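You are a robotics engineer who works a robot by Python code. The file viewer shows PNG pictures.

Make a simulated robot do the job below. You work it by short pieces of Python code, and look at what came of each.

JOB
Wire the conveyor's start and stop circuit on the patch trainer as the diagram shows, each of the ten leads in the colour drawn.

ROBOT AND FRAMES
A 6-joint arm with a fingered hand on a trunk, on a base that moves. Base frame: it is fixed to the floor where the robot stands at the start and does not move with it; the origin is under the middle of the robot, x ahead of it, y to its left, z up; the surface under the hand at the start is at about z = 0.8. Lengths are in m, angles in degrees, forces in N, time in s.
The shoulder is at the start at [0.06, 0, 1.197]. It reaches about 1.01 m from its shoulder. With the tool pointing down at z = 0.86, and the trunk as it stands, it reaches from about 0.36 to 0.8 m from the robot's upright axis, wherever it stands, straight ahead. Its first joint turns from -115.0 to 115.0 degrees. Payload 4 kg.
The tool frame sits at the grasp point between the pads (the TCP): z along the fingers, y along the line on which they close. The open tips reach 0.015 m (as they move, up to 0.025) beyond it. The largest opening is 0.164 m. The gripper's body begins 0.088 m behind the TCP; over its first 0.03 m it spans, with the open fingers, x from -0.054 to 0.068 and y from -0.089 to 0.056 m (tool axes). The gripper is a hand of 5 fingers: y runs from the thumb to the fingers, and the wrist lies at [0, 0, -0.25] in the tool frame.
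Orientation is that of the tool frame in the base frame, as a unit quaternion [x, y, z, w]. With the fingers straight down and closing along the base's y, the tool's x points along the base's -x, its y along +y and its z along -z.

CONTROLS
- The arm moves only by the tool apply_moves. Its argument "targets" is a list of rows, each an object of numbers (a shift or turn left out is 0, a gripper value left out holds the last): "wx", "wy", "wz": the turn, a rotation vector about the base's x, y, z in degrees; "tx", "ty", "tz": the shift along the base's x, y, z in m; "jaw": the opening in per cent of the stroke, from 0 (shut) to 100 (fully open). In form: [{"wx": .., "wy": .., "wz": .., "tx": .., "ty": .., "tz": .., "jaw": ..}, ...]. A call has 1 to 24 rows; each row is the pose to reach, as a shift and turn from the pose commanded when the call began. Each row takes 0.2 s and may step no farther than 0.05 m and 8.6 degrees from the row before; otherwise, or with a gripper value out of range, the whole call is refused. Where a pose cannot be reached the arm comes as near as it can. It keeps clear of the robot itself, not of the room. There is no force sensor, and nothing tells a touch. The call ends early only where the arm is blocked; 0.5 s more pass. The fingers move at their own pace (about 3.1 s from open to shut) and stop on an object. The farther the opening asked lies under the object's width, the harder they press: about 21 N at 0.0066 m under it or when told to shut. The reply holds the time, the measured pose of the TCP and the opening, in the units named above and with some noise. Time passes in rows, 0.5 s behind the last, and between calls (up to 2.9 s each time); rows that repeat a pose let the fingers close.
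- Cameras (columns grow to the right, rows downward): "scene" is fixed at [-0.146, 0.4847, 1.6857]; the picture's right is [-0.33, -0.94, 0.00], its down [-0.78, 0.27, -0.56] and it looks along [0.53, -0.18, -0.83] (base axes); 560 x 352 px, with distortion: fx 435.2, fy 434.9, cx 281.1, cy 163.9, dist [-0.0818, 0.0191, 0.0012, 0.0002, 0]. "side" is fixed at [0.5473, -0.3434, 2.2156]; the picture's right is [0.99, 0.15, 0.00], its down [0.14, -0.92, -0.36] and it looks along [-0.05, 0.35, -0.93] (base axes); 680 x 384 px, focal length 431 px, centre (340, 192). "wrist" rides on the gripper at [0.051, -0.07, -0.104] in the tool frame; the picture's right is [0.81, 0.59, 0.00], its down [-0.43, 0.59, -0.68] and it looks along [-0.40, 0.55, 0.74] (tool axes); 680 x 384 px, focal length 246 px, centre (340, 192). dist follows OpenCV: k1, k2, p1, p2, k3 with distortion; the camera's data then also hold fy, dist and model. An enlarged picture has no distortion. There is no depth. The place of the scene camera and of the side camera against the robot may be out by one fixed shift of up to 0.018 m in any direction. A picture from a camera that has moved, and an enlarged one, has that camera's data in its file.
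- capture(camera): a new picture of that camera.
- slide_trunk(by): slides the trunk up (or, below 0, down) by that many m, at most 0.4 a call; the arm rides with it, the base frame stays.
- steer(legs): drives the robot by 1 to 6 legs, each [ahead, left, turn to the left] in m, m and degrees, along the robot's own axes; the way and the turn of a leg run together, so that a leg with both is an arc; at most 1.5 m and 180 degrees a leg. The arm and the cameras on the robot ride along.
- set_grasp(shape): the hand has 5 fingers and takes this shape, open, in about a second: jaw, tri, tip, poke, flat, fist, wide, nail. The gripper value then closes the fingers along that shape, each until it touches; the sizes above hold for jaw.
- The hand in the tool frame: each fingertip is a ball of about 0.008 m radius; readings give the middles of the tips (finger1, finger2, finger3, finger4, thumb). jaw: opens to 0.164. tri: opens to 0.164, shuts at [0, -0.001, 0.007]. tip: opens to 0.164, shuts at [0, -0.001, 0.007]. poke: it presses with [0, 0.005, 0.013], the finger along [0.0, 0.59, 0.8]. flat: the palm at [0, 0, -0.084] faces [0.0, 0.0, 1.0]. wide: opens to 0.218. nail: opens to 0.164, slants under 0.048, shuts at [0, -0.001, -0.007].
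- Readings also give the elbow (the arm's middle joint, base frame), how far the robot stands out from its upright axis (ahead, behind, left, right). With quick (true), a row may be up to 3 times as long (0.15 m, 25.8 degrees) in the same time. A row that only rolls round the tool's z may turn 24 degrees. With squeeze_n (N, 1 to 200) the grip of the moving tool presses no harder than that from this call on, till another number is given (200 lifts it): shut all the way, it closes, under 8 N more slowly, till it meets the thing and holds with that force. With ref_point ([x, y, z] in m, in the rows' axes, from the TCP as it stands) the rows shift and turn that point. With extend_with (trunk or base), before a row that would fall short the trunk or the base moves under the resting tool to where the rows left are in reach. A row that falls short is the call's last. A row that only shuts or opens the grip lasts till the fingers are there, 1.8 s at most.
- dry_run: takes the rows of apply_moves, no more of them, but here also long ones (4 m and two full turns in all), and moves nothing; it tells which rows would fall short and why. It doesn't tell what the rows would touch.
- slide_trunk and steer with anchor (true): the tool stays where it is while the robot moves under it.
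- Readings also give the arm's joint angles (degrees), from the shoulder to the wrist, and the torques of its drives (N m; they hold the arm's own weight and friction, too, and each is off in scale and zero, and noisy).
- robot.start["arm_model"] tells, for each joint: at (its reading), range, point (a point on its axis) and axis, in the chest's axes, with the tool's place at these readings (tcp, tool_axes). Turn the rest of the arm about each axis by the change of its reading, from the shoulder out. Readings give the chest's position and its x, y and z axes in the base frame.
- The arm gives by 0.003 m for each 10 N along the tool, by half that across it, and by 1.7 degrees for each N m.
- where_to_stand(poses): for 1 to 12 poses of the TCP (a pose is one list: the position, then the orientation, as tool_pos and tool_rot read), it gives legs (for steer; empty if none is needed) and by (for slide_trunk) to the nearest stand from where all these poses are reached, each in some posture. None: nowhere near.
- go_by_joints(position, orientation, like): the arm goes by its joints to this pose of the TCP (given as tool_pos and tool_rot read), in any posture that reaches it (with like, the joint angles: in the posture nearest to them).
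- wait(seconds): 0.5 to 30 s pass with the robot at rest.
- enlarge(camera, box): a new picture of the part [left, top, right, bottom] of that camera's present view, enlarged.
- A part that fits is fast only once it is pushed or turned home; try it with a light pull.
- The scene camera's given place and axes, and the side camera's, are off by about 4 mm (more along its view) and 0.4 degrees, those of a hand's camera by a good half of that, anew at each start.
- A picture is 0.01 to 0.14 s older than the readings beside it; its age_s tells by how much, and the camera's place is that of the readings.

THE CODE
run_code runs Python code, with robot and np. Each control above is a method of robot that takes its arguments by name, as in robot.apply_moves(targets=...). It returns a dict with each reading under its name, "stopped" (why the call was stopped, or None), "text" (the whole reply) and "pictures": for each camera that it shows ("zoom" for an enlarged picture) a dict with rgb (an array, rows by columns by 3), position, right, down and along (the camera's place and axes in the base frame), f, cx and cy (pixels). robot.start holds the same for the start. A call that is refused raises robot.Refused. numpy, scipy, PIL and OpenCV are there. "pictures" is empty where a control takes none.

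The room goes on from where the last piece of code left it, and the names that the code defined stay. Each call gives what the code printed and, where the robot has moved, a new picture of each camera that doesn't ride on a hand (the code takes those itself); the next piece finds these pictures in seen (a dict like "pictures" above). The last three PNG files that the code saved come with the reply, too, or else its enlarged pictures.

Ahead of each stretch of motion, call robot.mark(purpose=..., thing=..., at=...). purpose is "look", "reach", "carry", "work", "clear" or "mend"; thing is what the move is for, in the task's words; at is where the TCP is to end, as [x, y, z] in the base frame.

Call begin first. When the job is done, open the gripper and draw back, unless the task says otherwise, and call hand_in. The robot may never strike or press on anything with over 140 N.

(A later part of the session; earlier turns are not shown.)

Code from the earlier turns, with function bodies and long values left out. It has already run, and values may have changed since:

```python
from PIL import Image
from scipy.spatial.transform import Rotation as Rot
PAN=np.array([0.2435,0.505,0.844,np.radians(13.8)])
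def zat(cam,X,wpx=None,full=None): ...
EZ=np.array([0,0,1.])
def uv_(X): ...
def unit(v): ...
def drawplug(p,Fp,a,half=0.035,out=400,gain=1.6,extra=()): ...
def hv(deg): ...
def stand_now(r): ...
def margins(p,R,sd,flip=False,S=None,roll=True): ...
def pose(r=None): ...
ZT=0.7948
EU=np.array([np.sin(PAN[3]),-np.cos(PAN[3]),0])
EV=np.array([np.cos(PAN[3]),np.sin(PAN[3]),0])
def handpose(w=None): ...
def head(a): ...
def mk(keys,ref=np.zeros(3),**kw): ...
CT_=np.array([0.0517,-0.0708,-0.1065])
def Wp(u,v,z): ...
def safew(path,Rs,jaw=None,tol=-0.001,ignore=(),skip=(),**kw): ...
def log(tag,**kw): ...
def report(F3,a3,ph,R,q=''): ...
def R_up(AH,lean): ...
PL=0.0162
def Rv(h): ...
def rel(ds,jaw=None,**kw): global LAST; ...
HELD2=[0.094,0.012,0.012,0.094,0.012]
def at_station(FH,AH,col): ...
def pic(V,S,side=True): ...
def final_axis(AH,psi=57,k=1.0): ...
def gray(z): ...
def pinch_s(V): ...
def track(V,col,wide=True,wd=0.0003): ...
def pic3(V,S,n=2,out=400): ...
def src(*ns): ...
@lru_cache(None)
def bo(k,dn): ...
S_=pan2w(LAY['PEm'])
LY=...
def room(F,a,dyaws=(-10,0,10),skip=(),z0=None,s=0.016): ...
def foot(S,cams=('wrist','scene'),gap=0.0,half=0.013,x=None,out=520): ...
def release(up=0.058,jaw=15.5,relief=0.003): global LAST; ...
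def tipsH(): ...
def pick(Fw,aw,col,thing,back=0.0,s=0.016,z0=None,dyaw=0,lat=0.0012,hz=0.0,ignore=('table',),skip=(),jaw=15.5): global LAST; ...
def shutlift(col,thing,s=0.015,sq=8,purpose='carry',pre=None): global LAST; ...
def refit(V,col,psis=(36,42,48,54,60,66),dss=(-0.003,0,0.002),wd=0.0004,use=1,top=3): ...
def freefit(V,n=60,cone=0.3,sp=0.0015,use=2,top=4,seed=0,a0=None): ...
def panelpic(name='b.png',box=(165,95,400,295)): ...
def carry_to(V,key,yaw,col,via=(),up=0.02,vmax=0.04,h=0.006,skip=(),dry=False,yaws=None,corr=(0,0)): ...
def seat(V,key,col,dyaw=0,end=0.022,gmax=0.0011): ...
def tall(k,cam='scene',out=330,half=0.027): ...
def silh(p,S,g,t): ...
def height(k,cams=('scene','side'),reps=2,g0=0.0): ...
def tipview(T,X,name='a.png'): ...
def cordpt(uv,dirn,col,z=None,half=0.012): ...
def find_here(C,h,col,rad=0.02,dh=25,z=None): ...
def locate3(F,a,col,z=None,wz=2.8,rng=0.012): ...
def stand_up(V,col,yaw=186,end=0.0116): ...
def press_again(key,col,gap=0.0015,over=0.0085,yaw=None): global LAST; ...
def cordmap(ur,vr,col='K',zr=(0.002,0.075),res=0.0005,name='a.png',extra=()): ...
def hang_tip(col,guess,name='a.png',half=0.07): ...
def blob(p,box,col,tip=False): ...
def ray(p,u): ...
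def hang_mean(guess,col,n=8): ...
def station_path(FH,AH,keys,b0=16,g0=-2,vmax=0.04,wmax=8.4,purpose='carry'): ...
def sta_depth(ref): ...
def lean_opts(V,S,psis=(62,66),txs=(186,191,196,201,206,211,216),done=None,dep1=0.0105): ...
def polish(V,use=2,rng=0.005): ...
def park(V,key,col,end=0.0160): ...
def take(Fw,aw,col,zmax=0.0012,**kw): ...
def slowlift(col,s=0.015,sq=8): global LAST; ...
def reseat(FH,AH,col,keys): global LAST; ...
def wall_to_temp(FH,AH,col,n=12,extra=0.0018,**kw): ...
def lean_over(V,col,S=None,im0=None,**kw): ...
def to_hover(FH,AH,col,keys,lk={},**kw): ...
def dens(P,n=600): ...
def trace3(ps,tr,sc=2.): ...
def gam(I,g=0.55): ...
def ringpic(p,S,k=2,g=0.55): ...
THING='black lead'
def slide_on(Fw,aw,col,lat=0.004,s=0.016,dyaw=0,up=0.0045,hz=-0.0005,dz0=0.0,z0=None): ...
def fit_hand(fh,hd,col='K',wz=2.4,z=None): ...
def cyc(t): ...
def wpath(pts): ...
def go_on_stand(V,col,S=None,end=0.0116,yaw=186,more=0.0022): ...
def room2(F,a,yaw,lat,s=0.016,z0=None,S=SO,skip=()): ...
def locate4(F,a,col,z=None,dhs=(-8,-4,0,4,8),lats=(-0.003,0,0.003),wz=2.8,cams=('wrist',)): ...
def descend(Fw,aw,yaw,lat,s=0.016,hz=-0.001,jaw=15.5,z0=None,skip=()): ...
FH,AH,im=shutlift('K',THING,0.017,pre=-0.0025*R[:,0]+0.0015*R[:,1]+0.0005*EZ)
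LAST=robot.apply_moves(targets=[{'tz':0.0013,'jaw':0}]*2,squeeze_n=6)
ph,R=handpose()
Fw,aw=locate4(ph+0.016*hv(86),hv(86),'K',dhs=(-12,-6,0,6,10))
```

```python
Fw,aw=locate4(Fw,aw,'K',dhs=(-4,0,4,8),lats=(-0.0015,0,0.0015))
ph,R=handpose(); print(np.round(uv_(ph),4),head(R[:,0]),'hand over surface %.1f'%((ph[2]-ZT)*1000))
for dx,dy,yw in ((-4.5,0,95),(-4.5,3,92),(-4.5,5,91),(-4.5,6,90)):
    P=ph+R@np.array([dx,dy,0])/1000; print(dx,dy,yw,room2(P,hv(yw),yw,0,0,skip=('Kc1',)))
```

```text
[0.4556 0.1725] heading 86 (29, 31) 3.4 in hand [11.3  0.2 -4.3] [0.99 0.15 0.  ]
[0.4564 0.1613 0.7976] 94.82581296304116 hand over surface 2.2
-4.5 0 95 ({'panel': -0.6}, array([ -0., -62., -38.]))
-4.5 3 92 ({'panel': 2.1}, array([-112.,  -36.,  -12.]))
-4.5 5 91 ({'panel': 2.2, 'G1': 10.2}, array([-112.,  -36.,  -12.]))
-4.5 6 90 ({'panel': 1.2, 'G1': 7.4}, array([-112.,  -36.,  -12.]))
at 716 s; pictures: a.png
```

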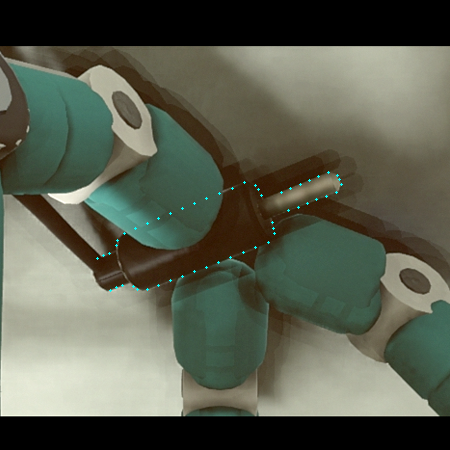

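```python
ph,R=handpose(); d=-0.0048*R[:,0]+0.0075*R[:,1]; robot.mark(purpose='mend',thing=THING+': take the plug nearer its middle',at=list(map(float,ph+d)))
rows=[dict(jaw=15.5),dict(jaw=15.5,tx=float(0.4*d[0]+0.002*R[0,1]),ty=float(0.4*d[1]+0.002*R[1,1]),tz=0.0005,wz=-1.5),dict(jaw=15.5,tx=float(d[0]),ty=float(d[1]),tz=0.0,wz=-3.5),dict(jaw=15.5,tx=float(d[0]),ty=float(d[1]),tz=-0.0025,wz=-3.5)]
LAST=robot.apply_moves(targets=rows,squeeze_n=4); print(LAST['gripper_width'],LAST['clock']); log('open')
ph,R=handpose(); print(np.round(uv_(ph),4),head(R[:,0]),'hand over surface %.1f'%((ph[2]-ZT)*1000))
Fw,aw=locate4(Fw+0.002*R[:,1],aw,'K',dhs=(-8,-4,0,4))
```

```text
0.0264 717.3
open tips R [116.5  20.4  20.7 117.9  21.1] z [-9.3 -8.3 -8.5 -9.6 -7.9] az [ -18.   53.  125. -162.  -90.] tq [1.34, -21.79, -1.05, -4.0, -0.18, -0.03, 0.06]
[0.4653 0.1572 0.796 ] 91.00275370943534 hand over surface 0.6
[0.4613 0.1726] heading 85 (33, 36) 4.4 in hand [15.4 -3.8 -5.9] [ 0.99  0.11 -0.  ]
at 717 s; pictures: scene, side, a.png
```

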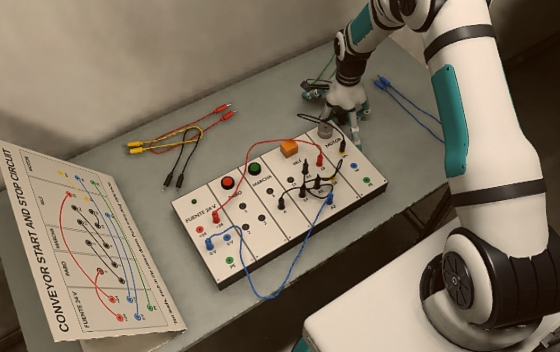

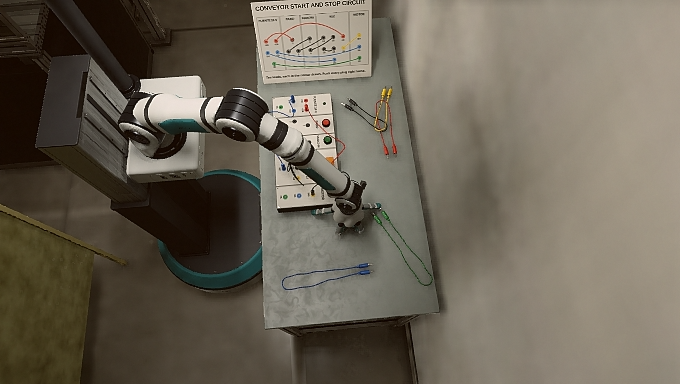

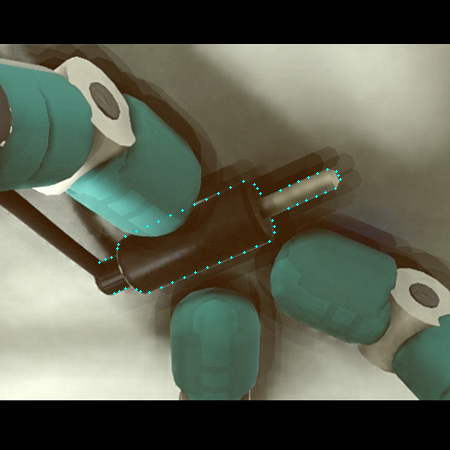

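```python
FH,AH,im=shutlift('K',THING,0.0155); Image.fromarray(gam(im,0.8)).save('a.png'); log('now')
```

```text
shut 0.0141 718.0
lifted tips R [ 99.   12.7  14.  104.4  13.6] z [ 2.8 -8.1 -8.1  0.4 -8.8] az [ -18.   59.  124. -162.  -89.] tq [-0.38, -25.37, -0.91, -4.91, 0.06, -0.06, 0.09]
0.0119
front [15.  -1.2 -6.7] axis [ 0.999 -0.035 -0.025] psi -1 (28, 31) ['T s=14.3 d=13.2', 'f2 s=8.9 d=11.9', 'f3 s=23.3 d=12.0'] off chord 2.2 | tip [0.4629 0.1879] -13.2 over panel tilt 91.5
now tips R [ 99.   12.7  14.  104.4  13.6] z [ 2.8 -8.1 -8.1  0.4 -8.8] az [ -18.   59.  124. -162.  -89.] tq [-0.38, -25.37, -0.91, -4.91, 0.06, -0.06, 0.09]
at 720 s; pictures: scene, side, a.png
```

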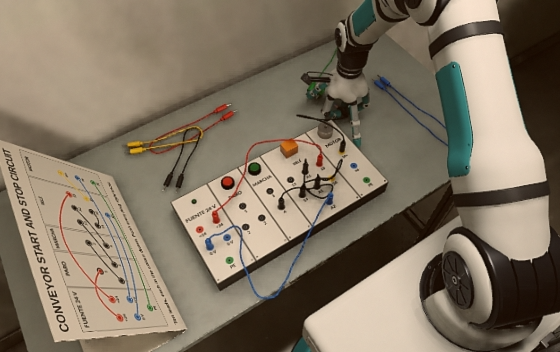

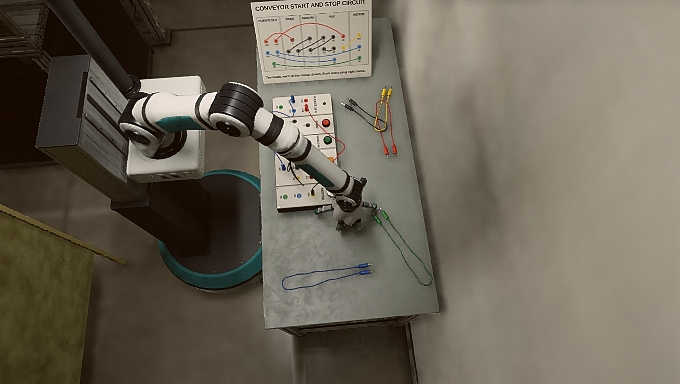

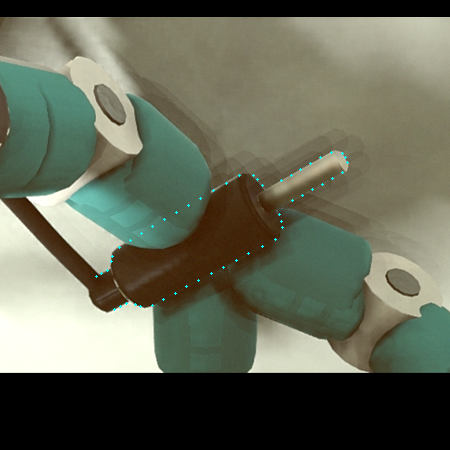

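```python
keys=[(0.472,0.155,PAN[2]+0.05,94,0),(0.49,0.10,PAN[2]+0.15,125,0),(0.555,0.0,PAN[2]+0.145,168,0),(0.55,-0.05,PAN[2]+0.08,182,5),(0.515,-0.062,0.88,182,10)]
path,K,ref=station_path(FH,AH,keys)
if safew(path,HELD2,jaw=0,squeeze_n=8):
    F2,A2,im,x=at_station(FH,AH,'K'); Image.fromarray(im).save('a.png')
    panelpic('b.png',(290,80,470,230))
    p=zat('side',Wp(0.43,0.02,PAN[2]),wpx=170); Image.fromarray(gam(p['rgb'],0.8)).resize((1020,576),Image.LANCZOS).save('c.png')
```

```text
rows 19 joint margin 9 chest 0.111 step 37 min q5 12 end [ 24.  33. 138. -87.  14.  62.] {'motor': 24, 'panel': 4, 'table': 2}
t 724.1 err mm [-0.1 -0.1  0.7] deg 0.62 width 0.0118 q [24.0, 32.2, 0.0, 137.7, -83.0, 13.6, 57.4]
front [15.2 -1.2 -7.1] axis [ 0.999 -0.036 -0.032] psi -2 (24, 29) ['T s=14.5 d=13.1', 'f2 s=9.1 d=11.9', 'f3 s=23.3 d=11.5'] off chord 1.9 | tip [ 0.4201 -0.0681] -6.1 over panel tilt 76.0
no sockets seen
tip [ 0.4201 -0.0681] 6.1 under the top
at 724 s; pictures: scene, side, a.png, b.png, c.png
```

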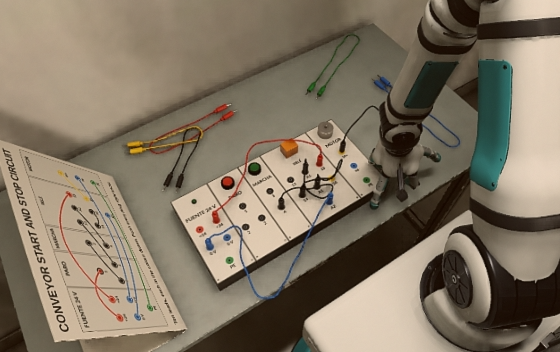

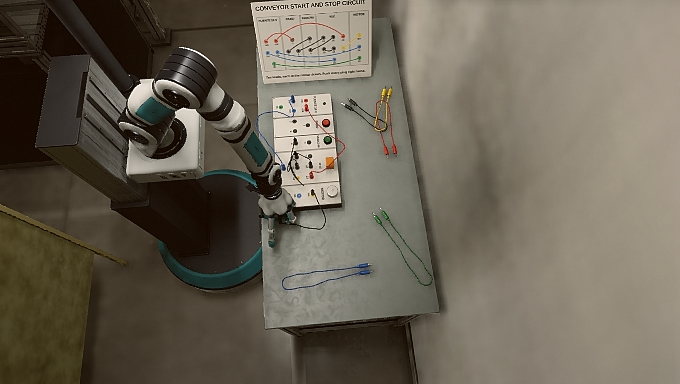

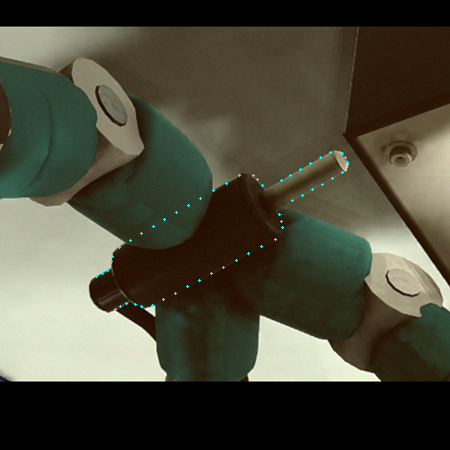

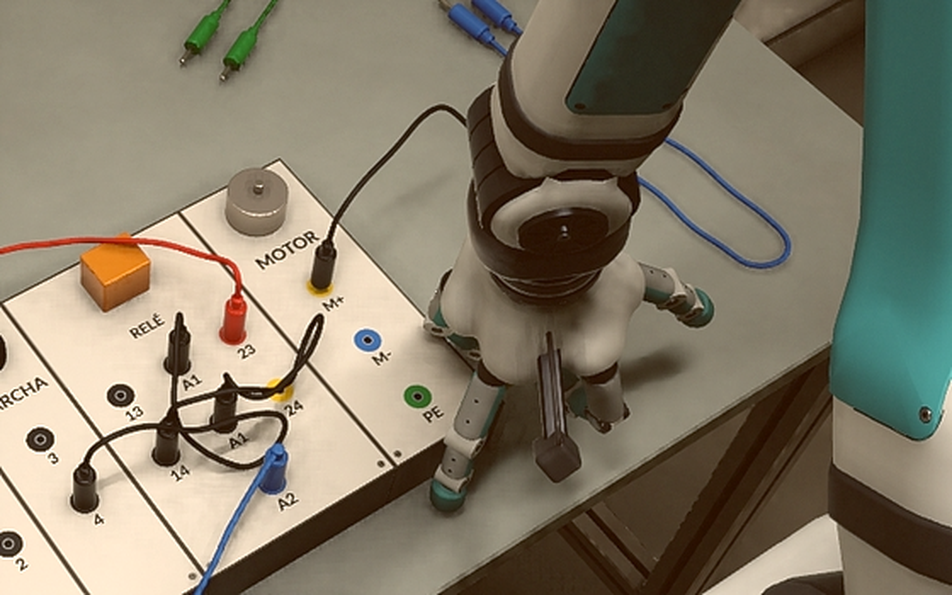

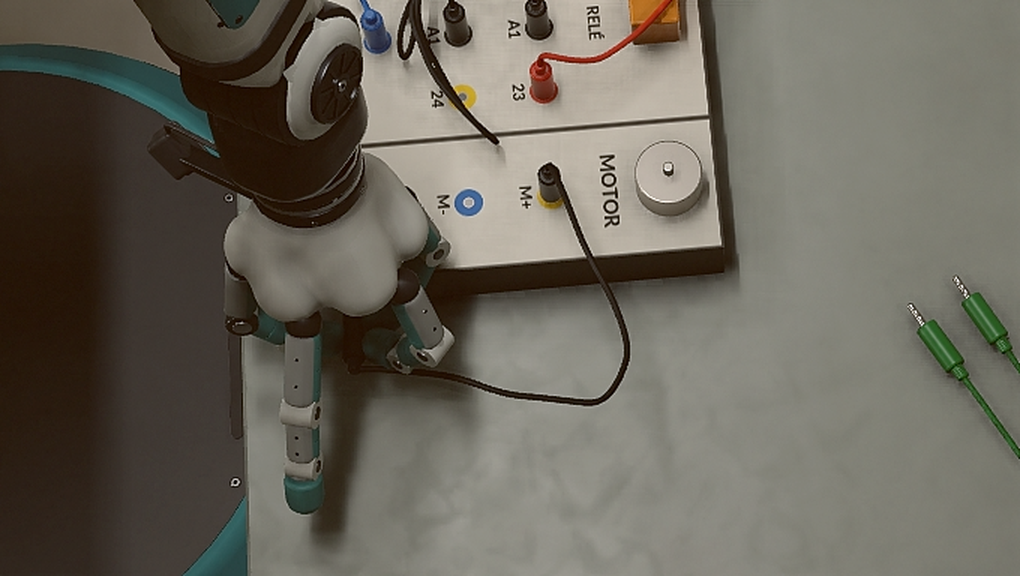

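```python
V=wall_to_temp(F2,A2,'K'); print(V.get('hover'))
Image.fromarray(gam(robot.capture(camera='wrist')['pictures']['wrist']['rgb'],0.7)).resize((1020,576),Image.LANCZOS).save('b.png')
```

```text
rows 9 joint margin 9 chest 0.114 step 11 min q5 11 end [ 27.  29. 137. -26.  12.  -2.] {'panel': 0, 'table': 1}
t 726.3 err mm [0.6 0.4 1.1] deg 0.53 width 0.0112 q [26.8, 28.2, 0.0, 136.8, -24.4, 12.5, -2.9]
wrist tied to ['PEm', '24'] shift [-0.9 -0.2 -0.6] [ 0.03 -0.   -0.06] rms 0.3
front [ 7.5 -1.5  3.5] axis [0.677 0.01  0.736] psi 47 (22, 23) ['T s=14.1 d=12.3', 'f2 s=9.0 d=14.1', 'f3 s=18.6 d=13.1'] off chord -0.1 | tip [ 0.416  -0.0683] -4.6 over panel tilt 36.5
-2.1 psi 62 tool x 191 jm 2 {'panel': 0, 'table': -1}
-3.8 psi 62 tool x 194 jm 1 {'panel': 3, 'table': -1}
no room
None
at 726 s; pictures: scene, side, a.png, b.png
```

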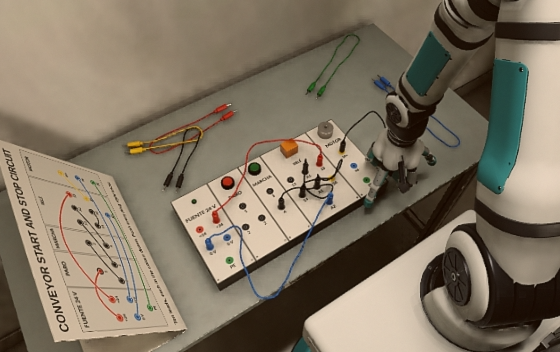

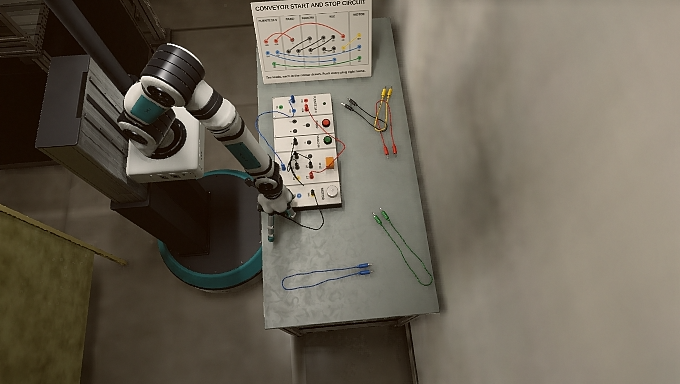

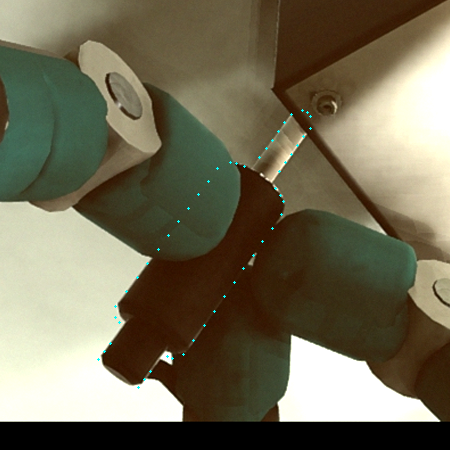

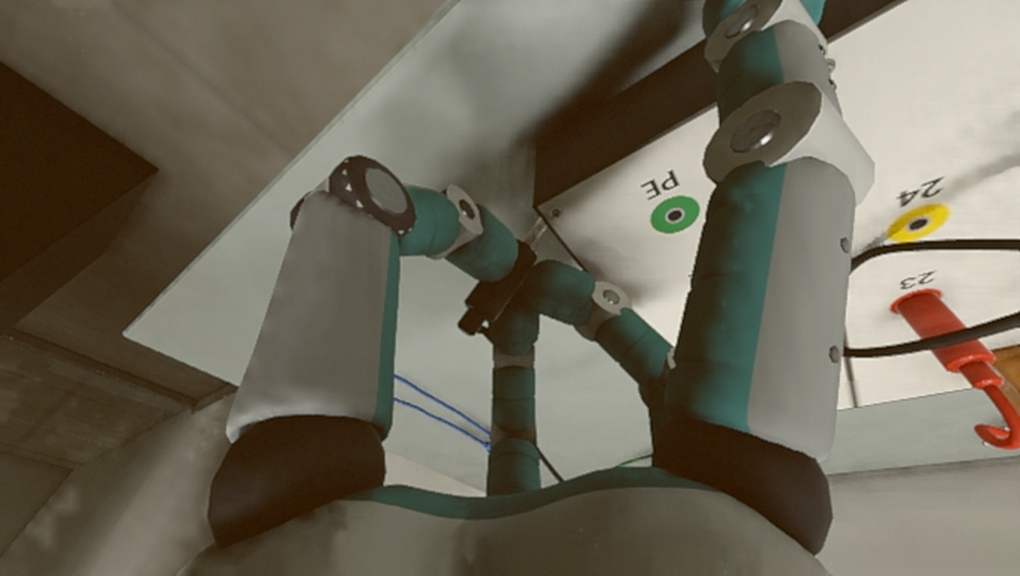

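```python
V=polish(V,use=1,rng=0.003)
for dep in (0.0105,0.0095):
    o=lean_opts(V,S_,psis=(62,65,68),txs=(188,191,194,197,201),dep1=dep)
    for x in o[:4]: print(dep,'%.1f psi %d tool x %d jm %.1f'%(x[0],x[1],x[2],x[4]),x[5])
```

```text
front [ 7.5 -1.   4.7] axis [ 0.729 -0.034  0.684] psi 43 ((28, 29), 'axial 0.0 (4.0)') ['T s=14.1 d=14.0', 'f2 s=9.7 d=14.2', 'f3 s=20.1 d=11.4'] off chord 1.5 | tip [ 0.4151 -0.0684] -5.0 over panel tilt 40.7
0.0105 -5.6 psi 68 tool x 194 jm -1.7 {'panel': 4, 'table': 4}
0.0105 -6.4 psi 68 tool x 197 jm -2.3 {'panel': 7, 'table': 4}
0.0105 -7.0 psi 65 tool x 191 jm -1.0 {'panel': 1, 'table': 1}
0.0105 -7.6 psi 68 tool x 191 jm -1.2 {'panel': 1, 'table': 4}
0.0095 -5.4 psi 68 tool x 197 jm -2.3 {'panel': 7, 'table': 5}
0.0095 -5.6 psi 68 tool x 194 jm -1.7 {'panel': 4, 'table': 5}
0.0095 -6.7 psi 68 tool x 201 jm -2.9 {'panel': 8, 'table': 5}
0.0095 -7.0 psi 65 tool x 191 jm -1.0 {'panel': 1, 'table': 2}
at 726 s; pictures: none, as the robot has not moved
```

```python
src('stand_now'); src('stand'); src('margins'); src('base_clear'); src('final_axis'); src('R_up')
print(LAST['robot x, y, heading'],LAST['chest position'],LAST['trunk travel left (down, up)'],np.round(uv_(np.r_[LAST['robot x, y, heading'][:2],0]),4), head(np.array(LAST['chest axes'])[0]), EV)
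```

```text
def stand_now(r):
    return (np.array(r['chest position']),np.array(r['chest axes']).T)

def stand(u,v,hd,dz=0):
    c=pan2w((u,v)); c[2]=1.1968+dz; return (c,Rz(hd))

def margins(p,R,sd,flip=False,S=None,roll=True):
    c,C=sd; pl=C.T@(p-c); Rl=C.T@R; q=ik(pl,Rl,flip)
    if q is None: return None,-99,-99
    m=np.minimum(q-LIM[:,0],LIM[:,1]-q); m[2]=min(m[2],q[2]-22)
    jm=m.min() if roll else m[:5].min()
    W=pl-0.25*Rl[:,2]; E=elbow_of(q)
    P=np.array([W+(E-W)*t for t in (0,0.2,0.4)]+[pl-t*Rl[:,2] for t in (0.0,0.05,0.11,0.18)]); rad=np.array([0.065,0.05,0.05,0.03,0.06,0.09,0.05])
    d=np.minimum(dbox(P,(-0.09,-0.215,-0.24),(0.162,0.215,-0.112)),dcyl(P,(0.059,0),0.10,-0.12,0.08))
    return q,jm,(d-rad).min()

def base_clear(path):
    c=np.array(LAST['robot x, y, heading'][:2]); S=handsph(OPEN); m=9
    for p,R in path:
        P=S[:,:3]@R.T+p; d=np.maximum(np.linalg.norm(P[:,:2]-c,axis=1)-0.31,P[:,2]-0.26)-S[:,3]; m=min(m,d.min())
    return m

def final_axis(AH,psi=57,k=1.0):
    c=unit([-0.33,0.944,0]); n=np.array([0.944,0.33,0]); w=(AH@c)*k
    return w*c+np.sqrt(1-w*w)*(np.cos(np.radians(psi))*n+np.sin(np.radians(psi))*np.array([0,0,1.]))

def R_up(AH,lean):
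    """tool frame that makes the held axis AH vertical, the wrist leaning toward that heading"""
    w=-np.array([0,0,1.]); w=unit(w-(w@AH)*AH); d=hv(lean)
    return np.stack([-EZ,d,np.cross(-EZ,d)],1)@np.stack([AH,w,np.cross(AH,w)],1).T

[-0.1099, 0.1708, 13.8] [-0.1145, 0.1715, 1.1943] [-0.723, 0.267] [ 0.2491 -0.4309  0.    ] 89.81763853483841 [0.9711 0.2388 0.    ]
at 726 s; pictures: none, as the robot has not moved
```

```python
def sd_off(du,dv,dz=0):
    c,C=stand_now(LAST); return (c+du*EU+dv*EV+dz*EZ,C)
def lean_jm(AH,pinH,s,psi,tx,sd,S=None,dep1=0.0105):
    S=S_ if S is None else S; AL=final_axis(AH,psi); l0=head(R_up(AL,190)[:,0])%360; Ri=R_up(AL,190+tx-l0); jm=99; a0_=Ri@AH
    for a,dep in ((a0_,-0.008),(-EZ,dep1)):
        p=S-(s+PL-dep)*a-Ri@pinH
        if dep<0: p=p+0.005*EZ-0.004*EU-0.005*EV
        jm=min(jm,max(margins(p,Ri,sd,f)[1] for f in (False,True)))
    return jm
s=pinch_s(V); pinH=V['FH']-s*V['AH']
for du,dv in ((0,0),(0,-0.02),(0,-0.03),(0,-0.045),(-0.04,0),(-0.04,-0.02),(-0.08,0),(-0.08,-0.02)):
    sd=sd_off(du,dv); L_=[round(lean_jm(V['AH'],pinH,s,66,tx,sd),1) for tx in (197,212,232)]; P_=[]
    for k in ('Ka2','Ra2','Bb1','Bb2','G2','G1','Y2'):
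        uv,h=LY[k]; P=Wp(uv[0],uv[1],ZT)-0.016*hv(h); m=margins(P,Rv(h),sd,False,roll=False); P_.append((k,None if m[0] is None else round(m[0][2])))
    print(du,dv,L_,P_)
```

```text
0 0 [np.float64(-2.4), np.float64(-4.8), np.float64(-5.8)] [('Ka2', 77), ('Ra2', 51), ('Bb1', 58), ('Bb2', 52), ('G2', 61), ('G1', 52), ('Y2', None)]
0 -0.02 [np.float64(0.7), np.float64(-1.8), np.float64(-2.9)] [('Ka2', 71), ('Ra2', 41), ('Bb1', 51), ('Bb2', 45), ('G2', 53), ('G1', 43), ('Y2', None)]
0 -0.03 [np.float64(2.3), np.float64(-0.3), np.float64(-1.5)] [('Ka2', 68), ('Ra2', 34), ('Bb1', 47), ('Bb2', 40), ('G2', 49), ('G1', 37), ('Y2', None)]
0 -0.045 [np.float64(4.7), np.float64(2.0), np.float64(0.7)] [('Ka2', 64), ('Ra2', None), ('Bb1', 40), ('Bb2', 31), ('G2', 42), ('G1', 25), ('Y2', None)]
-0.04 0 [np.float64(-1.0), np.float64(-2.9), np.float64(-3.1)] [('Ka2', 80), ('Ra2', 52), ('Bb1', 48), ('Bb2', 41), ('G2', 55), ('G1', 46), ('Y2', None)]
-0.04 -0.02 [np.float64(2.0), np.float64(-0.0), np.float64(-0.4)] [('Ka2', 75), ('Ra2', 42), ('Bb1', 39), ('Bb2', 29), ('G2', 47), ('G1', 35), ('Y2', None)]
-0.08 0 [np.float64(1.2), np.float64(-0.2), np.float64(0.4)] [('Ka2', 83), ('Ra2', 51), ('Bb1', 34), ('Bb2', None), ('G2', 48), ('G1', 38), ('Y2', None)]
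-0.08 -0.02 [np.float64(4.1), np.float64(2.5), np.float64(2.9)] [('Ka2', 78), ('Ra2', 41), ('Bb1', None), ('Bb2', None), ('G2', 38), ('G1', 18), ('Y2', None)]
at 726 s; pictures: none, as the robot has not moved
```

```python
ph,R=handpose(); robot.mark(purpose='carry',thing=THING+': stand the plug in a free socket',at=list(map(float,ph+0.004*EU+0.018*EZ)))
rel([0.003*EU+0.005*EZ,0.004*EU+0.012*EZ,0.004*EU+0.018*EZ],jaw=0)
p0=pose()[0]; LAST=robot.steer(legs=[[-0.032,0,0]],anchor=True); print(LAST['clock'],LAST['stopped'],np.round((pose()[0]-p0)*1000,1),np.round(uv_(np.r_[LAST['robot x, y, heading'][:2],0]),4),LAST['robot x, y, heading'],LAST['joint angles'],LAST['gripper_width'])
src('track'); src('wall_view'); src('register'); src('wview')
V=track(V,'K'); V=polish(V,rng=0.003); Image.fromarray(pic3(V,S_,2)).save('a.png')
```

```text
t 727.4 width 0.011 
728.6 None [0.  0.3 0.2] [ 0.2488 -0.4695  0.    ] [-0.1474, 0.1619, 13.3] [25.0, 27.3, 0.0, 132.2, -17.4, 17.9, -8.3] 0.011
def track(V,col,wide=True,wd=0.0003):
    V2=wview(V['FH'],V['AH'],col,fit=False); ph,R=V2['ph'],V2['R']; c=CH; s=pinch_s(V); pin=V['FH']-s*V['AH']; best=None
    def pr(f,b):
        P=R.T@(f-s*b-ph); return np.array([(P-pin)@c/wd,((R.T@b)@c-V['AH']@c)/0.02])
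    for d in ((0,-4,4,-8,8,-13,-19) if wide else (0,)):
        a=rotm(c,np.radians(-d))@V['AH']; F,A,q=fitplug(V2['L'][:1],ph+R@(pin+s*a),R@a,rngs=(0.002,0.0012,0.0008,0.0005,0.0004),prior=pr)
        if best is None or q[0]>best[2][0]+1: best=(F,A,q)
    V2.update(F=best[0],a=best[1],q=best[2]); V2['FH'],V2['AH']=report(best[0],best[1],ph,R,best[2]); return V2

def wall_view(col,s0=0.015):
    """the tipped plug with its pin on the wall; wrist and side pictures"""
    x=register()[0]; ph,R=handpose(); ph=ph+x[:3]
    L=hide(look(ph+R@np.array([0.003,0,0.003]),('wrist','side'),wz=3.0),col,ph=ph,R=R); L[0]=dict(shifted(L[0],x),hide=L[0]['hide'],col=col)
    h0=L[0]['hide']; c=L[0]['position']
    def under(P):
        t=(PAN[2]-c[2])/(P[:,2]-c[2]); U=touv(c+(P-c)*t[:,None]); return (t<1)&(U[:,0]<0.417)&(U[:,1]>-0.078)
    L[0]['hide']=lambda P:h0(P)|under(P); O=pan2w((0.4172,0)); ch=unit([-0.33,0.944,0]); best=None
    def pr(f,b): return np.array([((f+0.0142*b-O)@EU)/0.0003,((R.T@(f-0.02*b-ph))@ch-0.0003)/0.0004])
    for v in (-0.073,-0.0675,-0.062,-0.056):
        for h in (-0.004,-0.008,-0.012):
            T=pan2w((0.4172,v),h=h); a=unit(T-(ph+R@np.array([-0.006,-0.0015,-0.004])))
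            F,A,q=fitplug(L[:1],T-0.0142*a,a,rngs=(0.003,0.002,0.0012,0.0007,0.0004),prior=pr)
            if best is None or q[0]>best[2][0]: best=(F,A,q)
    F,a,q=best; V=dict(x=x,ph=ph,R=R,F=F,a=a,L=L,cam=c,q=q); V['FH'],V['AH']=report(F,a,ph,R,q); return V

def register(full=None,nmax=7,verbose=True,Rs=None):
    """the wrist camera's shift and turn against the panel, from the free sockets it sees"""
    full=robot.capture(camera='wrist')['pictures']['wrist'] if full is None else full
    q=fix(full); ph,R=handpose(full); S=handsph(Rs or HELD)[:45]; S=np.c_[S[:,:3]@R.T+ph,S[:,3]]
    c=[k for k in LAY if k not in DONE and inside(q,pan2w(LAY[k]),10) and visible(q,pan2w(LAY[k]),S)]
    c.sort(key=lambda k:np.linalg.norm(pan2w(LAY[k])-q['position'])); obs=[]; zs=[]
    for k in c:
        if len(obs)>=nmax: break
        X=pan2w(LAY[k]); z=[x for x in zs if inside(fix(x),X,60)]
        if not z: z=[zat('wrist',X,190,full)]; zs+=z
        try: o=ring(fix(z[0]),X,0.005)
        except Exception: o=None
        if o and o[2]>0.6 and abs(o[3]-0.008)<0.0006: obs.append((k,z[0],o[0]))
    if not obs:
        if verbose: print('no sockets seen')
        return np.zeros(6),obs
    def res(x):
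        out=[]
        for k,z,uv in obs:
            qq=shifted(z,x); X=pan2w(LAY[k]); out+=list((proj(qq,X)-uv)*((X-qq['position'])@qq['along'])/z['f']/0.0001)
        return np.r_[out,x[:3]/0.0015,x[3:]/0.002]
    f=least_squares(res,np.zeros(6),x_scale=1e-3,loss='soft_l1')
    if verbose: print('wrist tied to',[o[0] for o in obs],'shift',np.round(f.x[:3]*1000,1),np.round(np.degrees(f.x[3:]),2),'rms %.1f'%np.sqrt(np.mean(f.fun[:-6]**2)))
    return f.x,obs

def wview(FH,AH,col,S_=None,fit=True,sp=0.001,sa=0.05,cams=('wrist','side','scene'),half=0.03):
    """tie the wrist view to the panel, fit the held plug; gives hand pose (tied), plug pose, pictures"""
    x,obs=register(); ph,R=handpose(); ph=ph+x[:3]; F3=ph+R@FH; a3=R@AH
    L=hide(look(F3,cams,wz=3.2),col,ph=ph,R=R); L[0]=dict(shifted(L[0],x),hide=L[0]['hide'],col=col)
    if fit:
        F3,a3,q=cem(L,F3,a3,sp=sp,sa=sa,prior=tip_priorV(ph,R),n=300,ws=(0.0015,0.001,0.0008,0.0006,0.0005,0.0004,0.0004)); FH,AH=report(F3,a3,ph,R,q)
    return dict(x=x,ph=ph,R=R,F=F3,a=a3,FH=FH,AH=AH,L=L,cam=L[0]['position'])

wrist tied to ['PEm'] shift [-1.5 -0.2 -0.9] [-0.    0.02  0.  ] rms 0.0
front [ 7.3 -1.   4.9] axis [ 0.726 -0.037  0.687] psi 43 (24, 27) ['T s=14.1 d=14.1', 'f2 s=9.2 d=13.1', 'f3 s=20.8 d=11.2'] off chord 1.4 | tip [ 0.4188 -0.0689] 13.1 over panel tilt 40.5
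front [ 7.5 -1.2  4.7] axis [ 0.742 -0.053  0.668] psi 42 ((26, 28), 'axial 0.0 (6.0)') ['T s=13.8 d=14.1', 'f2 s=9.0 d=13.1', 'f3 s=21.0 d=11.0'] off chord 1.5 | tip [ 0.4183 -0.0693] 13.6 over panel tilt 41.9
at 729 s; pictures: scene, side, a.png
```

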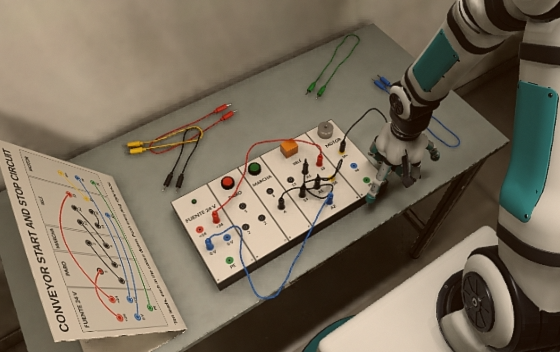

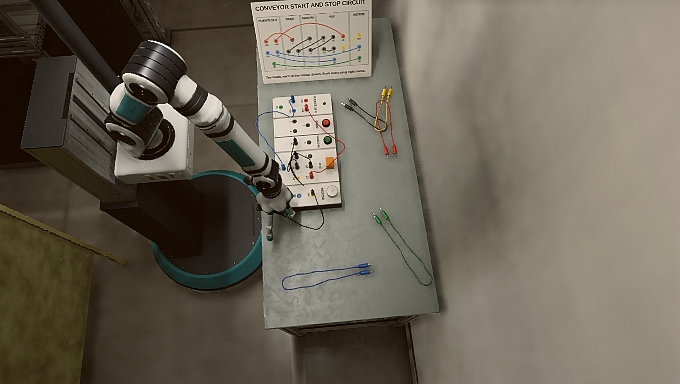

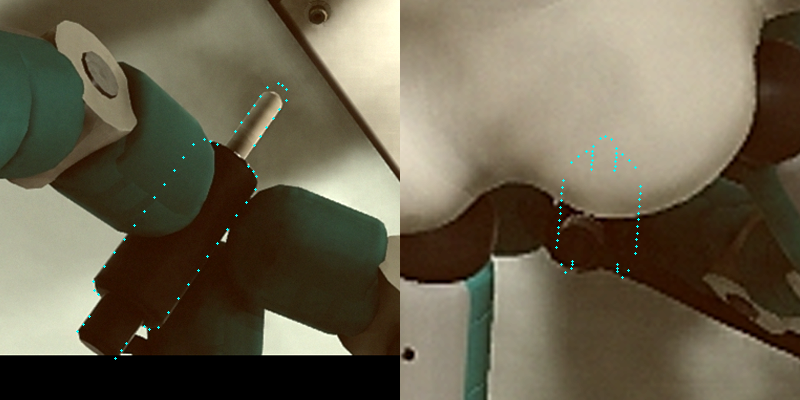

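```python
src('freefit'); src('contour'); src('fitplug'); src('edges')
Image.fromarray(np.hstack([gam(drawplug(p,V['F'],V['a'],0.033,600,1.5),0.6) for p in V['L'][:3]])).save('a.png')
```

```text
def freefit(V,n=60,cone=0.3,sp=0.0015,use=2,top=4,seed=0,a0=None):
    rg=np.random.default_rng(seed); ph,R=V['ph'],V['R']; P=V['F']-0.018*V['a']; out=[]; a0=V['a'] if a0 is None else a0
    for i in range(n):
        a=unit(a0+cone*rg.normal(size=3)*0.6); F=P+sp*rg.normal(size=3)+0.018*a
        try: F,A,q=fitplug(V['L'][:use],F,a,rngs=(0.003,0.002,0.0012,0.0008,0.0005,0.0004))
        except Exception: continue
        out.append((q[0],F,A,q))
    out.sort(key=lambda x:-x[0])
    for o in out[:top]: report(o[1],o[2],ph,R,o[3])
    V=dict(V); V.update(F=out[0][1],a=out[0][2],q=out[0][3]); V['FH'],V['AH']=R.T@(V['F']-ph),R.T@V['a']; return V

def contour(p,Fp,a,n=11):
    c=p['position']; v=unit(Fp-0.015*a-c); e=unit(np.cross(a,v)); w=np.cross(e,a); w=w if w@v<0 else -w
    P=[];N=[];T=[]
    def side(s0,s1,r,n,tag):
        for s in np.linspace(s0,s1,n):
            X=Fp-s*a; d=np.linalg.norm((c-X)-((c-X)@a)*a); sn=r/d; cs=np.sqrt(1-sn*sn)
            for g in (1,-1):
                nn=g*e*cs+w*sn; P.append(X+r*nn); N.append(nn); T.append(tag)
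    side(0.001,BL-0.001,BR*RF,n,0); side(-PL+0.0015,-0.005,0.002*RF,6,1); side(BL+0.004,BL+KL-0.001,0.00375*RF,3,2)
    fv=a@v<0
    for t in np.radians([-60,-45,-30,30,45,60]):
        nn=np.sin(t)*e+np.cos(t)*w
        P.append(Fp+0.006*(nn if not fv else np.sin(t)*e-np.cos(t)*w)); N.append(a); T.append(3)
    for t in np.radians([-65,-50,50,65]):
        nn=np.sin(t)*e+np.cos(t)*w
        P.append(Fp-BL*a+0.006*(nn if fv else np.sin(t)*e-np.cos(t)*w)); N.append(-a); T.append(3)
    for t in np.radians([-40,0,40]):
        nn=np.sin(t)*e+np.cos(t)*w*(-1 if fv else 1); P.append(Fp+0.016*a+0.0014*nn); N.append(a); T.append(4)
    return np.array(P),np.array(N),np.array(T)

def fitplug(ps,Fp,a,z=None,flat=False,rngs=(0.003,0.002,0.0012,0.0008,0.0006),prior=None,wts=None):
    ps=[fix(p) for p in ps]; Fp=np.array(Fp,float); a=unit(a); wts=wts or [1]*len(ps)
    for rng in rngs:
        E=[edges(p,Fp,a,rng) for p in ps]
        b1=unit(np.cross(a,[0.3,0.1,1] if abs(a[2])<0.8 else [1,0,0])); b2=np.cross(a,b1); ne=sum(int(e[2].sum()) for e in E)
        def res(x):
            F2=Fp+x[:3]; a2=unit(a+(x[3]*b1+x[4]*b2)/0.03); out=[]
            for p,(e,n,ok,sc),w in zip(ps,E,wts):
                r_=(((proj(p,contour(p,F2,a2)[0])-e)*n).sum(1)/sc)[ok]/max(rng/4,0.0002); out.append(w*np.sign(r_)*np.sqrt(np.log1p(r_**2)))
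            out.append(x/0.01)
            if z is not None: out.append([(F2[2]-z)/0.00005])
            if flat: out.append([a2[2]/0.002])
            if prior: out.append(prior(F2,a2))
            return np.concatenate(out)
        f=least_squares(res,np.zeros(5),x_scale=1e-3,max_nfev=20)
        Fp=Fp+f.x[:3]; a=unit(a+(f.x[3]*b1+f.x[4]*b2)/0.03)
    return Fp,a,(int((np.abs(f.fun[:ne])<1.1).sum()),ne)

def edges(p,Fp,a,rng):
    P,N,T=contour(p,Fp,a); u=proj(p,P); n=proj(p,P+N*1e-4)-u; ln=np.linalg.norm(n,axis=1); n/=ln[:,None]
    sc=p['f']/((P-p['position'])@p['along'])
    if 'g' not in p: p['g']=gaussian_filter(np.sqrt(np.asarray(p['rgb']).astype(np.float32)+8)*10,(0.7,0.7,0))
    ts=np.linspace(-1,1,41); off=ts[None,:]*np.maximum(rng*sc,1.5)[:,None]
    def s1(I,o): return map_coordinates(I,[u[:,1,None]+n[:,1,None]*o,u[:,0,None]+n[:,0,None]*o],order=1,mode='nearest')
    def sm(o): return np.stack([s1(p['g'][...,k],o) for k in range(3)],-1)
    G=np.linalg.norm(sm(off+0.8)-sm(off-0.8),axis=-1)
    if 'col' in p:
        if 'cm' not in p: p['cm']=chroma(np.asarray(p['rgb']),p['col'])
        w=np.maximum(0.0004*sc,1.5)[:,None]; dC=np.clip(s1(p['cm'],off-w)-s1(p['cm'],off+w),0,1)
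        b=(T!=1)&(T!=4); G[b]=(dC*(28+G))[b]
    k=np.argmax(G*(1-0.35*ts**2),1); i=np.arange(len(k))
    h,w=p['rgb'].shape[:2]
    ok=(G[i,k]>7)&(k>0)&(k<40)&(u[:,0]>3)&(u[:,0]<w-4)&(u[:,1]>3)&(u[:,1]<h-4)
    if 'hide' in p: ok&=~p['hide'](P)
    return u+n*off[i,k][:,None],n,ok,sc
at 729 s; pictures: a.png
```

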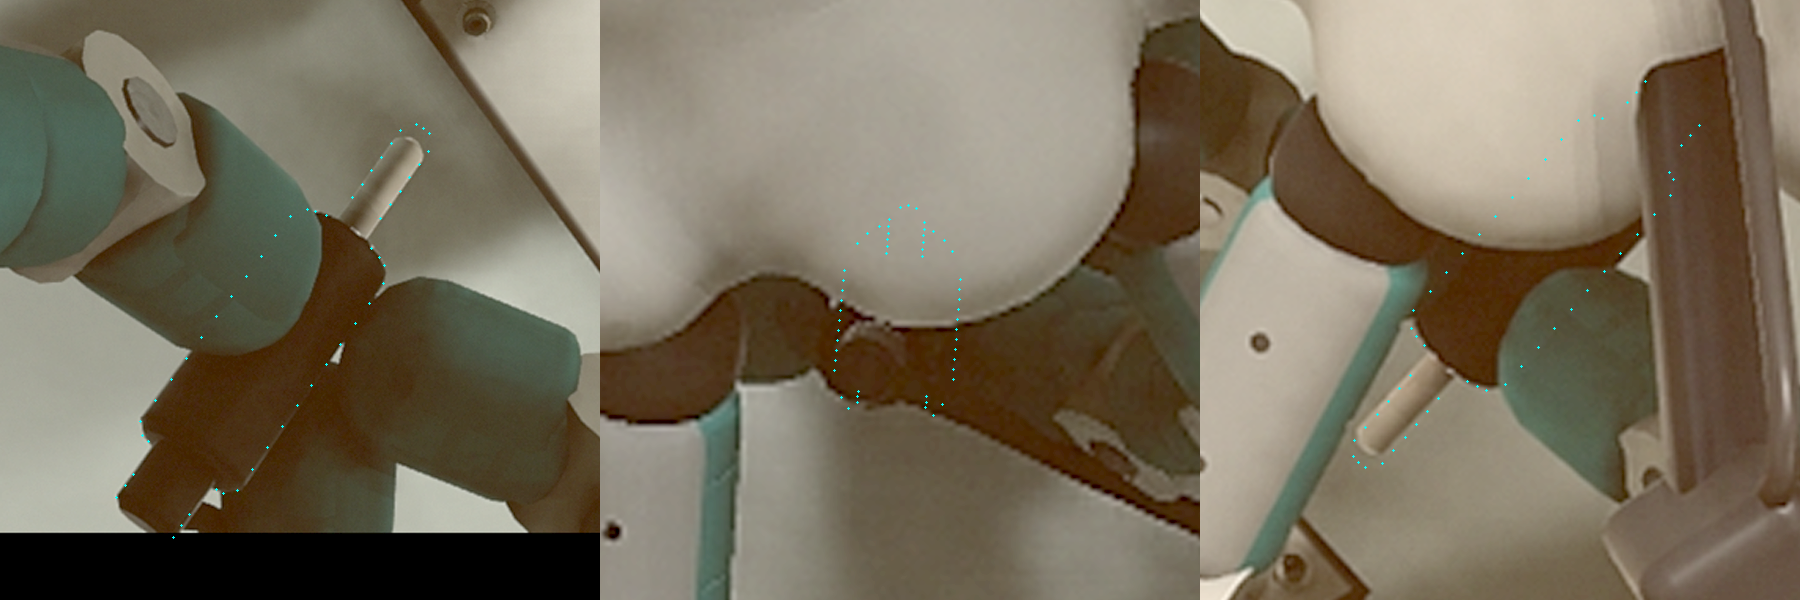

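```python
V3=dict(V,L=[V['L'][0],V['L'][2],V['L'][1]])
V3=freefit(V3,n=50,cone=0.15,sp=0.001,use=2,a0=V['R']@unit([0.6,0.06,0.8]),top=5)
Image.fromarray(np.hstack([gam(drawplug(p,V3['F'],V3['a'],0.033,600,1.5),0.6) for p in V3['L'][:3]])).save('a.png')
```

```text
front [ 6.8 -0.9  4.5] axis [0.648 0.029 0.761] psi 50 (48, 48) ['T s=14.8 d=12.8', 'f2 s=8.9 d=12.8', 'f3 s=19.1 d=12.8'] off chord -0.1 | tip [ 0.4206 -0.0677] 12.6 over panel tilt 34.4
front [ 6.8 -0.9  4.5] axis [0.648 0.029 0.761] psi 50 (48, 48) ['T s=14.8 d=12.8', 'f2 s=8.9 d=12.8', 'f3 s=19.1 d=12.8'] off chord -0.1 | tip [ 0.4206 -0.0677] 12.6 over panel tilt 34.4
front [ 6.8 -0.9  4.5] axis [0.648 0.029 0.761] psi 50 (48, 48) ['T s=14.8 d=12.8', 'f2 s=8.9 d=12.8', 'f3 s=19.1 d=12.8'] off chord -0.1 | tip [ 0.4206 -0.0677] 12.6 over panel tilt 34.4
front [ 6.8 -0.9  4.5] axis [0.648 0.029 0.761] psi 50 (48, 48) ['T s=14.8 d=12.8', 'f2 s=8.9 d=12.8', 'f3 s=19.1 d=12.8'] off chord -0.1 | tip [ 0.4206 -0.0678] 12.6 over panel tilt 34.4
front [ 6.8 -0.9  4.5] axis [0.649 0.028 0.761] psi 50 (48, 48) ['T s=14.8 d=12.8', 'f2 s=8.9 d=12.8', 'f3 s=19.1 d=12.8'] off chord -0.1 | tip [ 0.4206 -0.0677] 12.6 over panel tilt 34.4
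at 729 s; pictures: a.png
```

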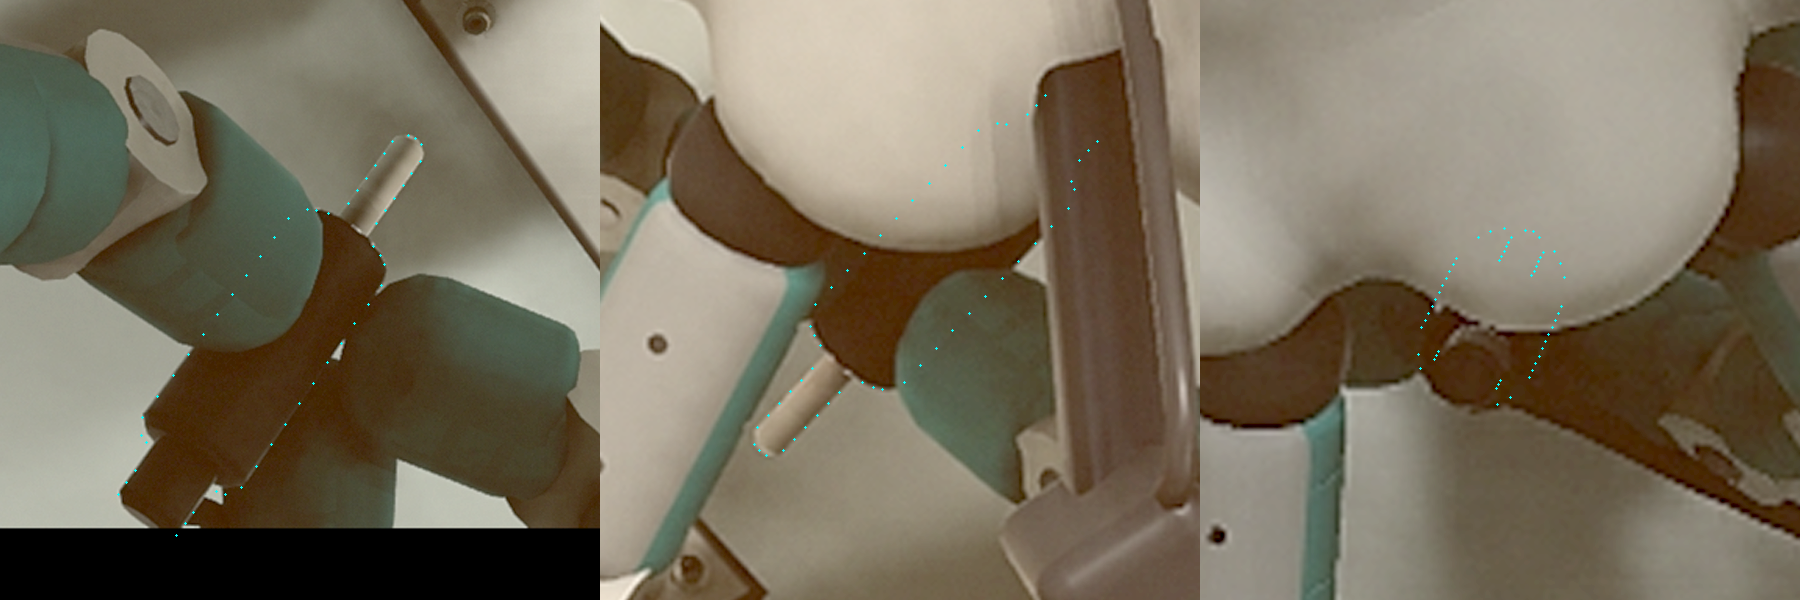

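```python
def to_temp(V,S,AL,lean,h=0.006,via=None):
    Ri=R_up(AL,lean); ph,R=handpose(); tipH=V['FH']+PL*V['AH']; T=ph+R@tipH
    Rm=(Rot.from_matrix(R)*Rot.from_rotvec(0.35*(Rot.from_matrix(R).inv()*Rot.from_matrix(Ri)).as_rotvec())).as_matrix()
    dr=unit(Ri@(tipH-CT_)); end=S-dr*h/abs(dr[2])
    robot.mark(purpose='carry',thing=THING+': stand the plug in a free socket',at=list(map(float,end-Ri@tipH)))
    T2=T.copy(); T2[2]=PAN[2]+0.011
    first=[(T+0.003*EU+0.006*EZ,R),(T2+0.003*EU,Rm)] if T[2]<PAN[2]+0.004 else [(T+0.2*(end-T)*[1,1,0]+0.001*EZ,Rm)]
    return safew(mk(first+[(X,Ri) for X in (via or [])]+[(end+0.006*EZ+0.008*EU-0.001*EV,Ri),(end,Ri)],tipH,vmax=0.022 if via else 0.014,wmax=6.5),HELD2,jaw=0)
V=dict(V3,L=V['L'])
V=lean_over(V,'K',psis=(62,66,69),txs=(191,194,197,201,206)); print(V.get('hover'))
```

```text
4.1 psi 69 tool x 201 jm 5 {'panel': 6, 'table': 9}
4.0 psi 69 tool x 197 jm 6 {'panel': 6, 'table': 9}
rows 8 joint margin 5 chest 0.115 step 22 min q5 13 end [   8.   28.  141. -105.   19.   73.] {'panel': 16, 'table': 24}
t 730.6 err mm [ 0.7  0.5 -0.3] deg 0.23 width 0.0109 q [8.3, 27.0, 0.0, 141.8, -102.0, 18.6, 70.2]
wrist tied to ['PEm', '13'] shift [-0.8 -0.   0.7] [ 0.03 -0.01 -0.  ] rms 0.1
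front [ 6.9 -0.9  5.6] axis [0.658 0.019 0.753] psi 49 (36, 41) ['T s=15.5 d=13.2', 'f2 s=10.9 d=14.1', 'f3 s=20.1 d=12.4'] off chord 0.7 | tip [ 0.3728 -0.053 ] 4.6 over panel tilt 18.4
front [ 7.3 -1.9  3.6] axis [ 0.681 -0.003  0.732] psi 47 ((50, 60), 'axial -0.2 (5.7)') ['T s=13.9 d=12.2', 'f2 s=9.6 d=13.8', 'f3 s=19.3 d=13.2'] off chord -0.2 | tip [ 0.3719 -0.055 ] 6.3 over panel tilt 19.8
True
at 731 s; pictures: scene, side, a.png
```

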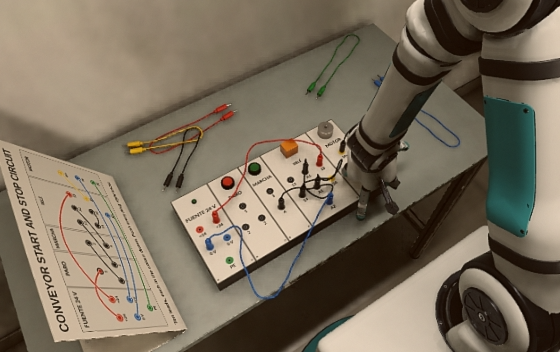

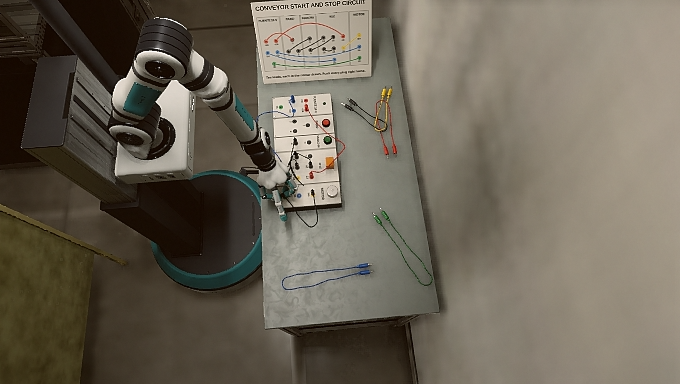

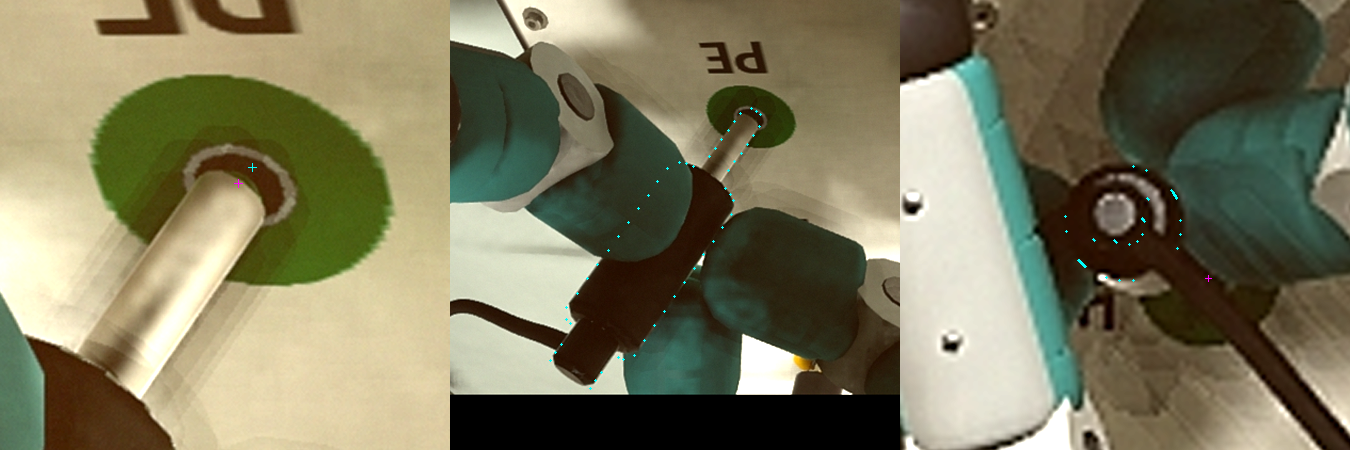

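```python
def setH(V,FH,AH): 
    V=dict(V); V.update(FH=np.array(FH),AH=unit(AH)); V['F']=V['ph']+V['R']@V['FH']; V['a']=V['R']@V['AH']; report(V['F'],V['a'],V['ph'],V['R'],V['q']); return V
V=setH(V,V3['FH'],V3['AH']); Image.fromarray(pic(V,S_)).save('a.png')
```

```text
front [ 6.8 -0.9  4.5] axis [0.648 0.029 0.761] psi 50 (50, 60) ['T s=14.8 d=12.8', 'f2 s=10.1 d=13.7', 'f3 s=19.1 d=12.8'] off chord -0.1 | tip [ 0.3726 -0.053 ] 5.6 over panel tilt 17.8
at 731 s; pictures: a.png
```

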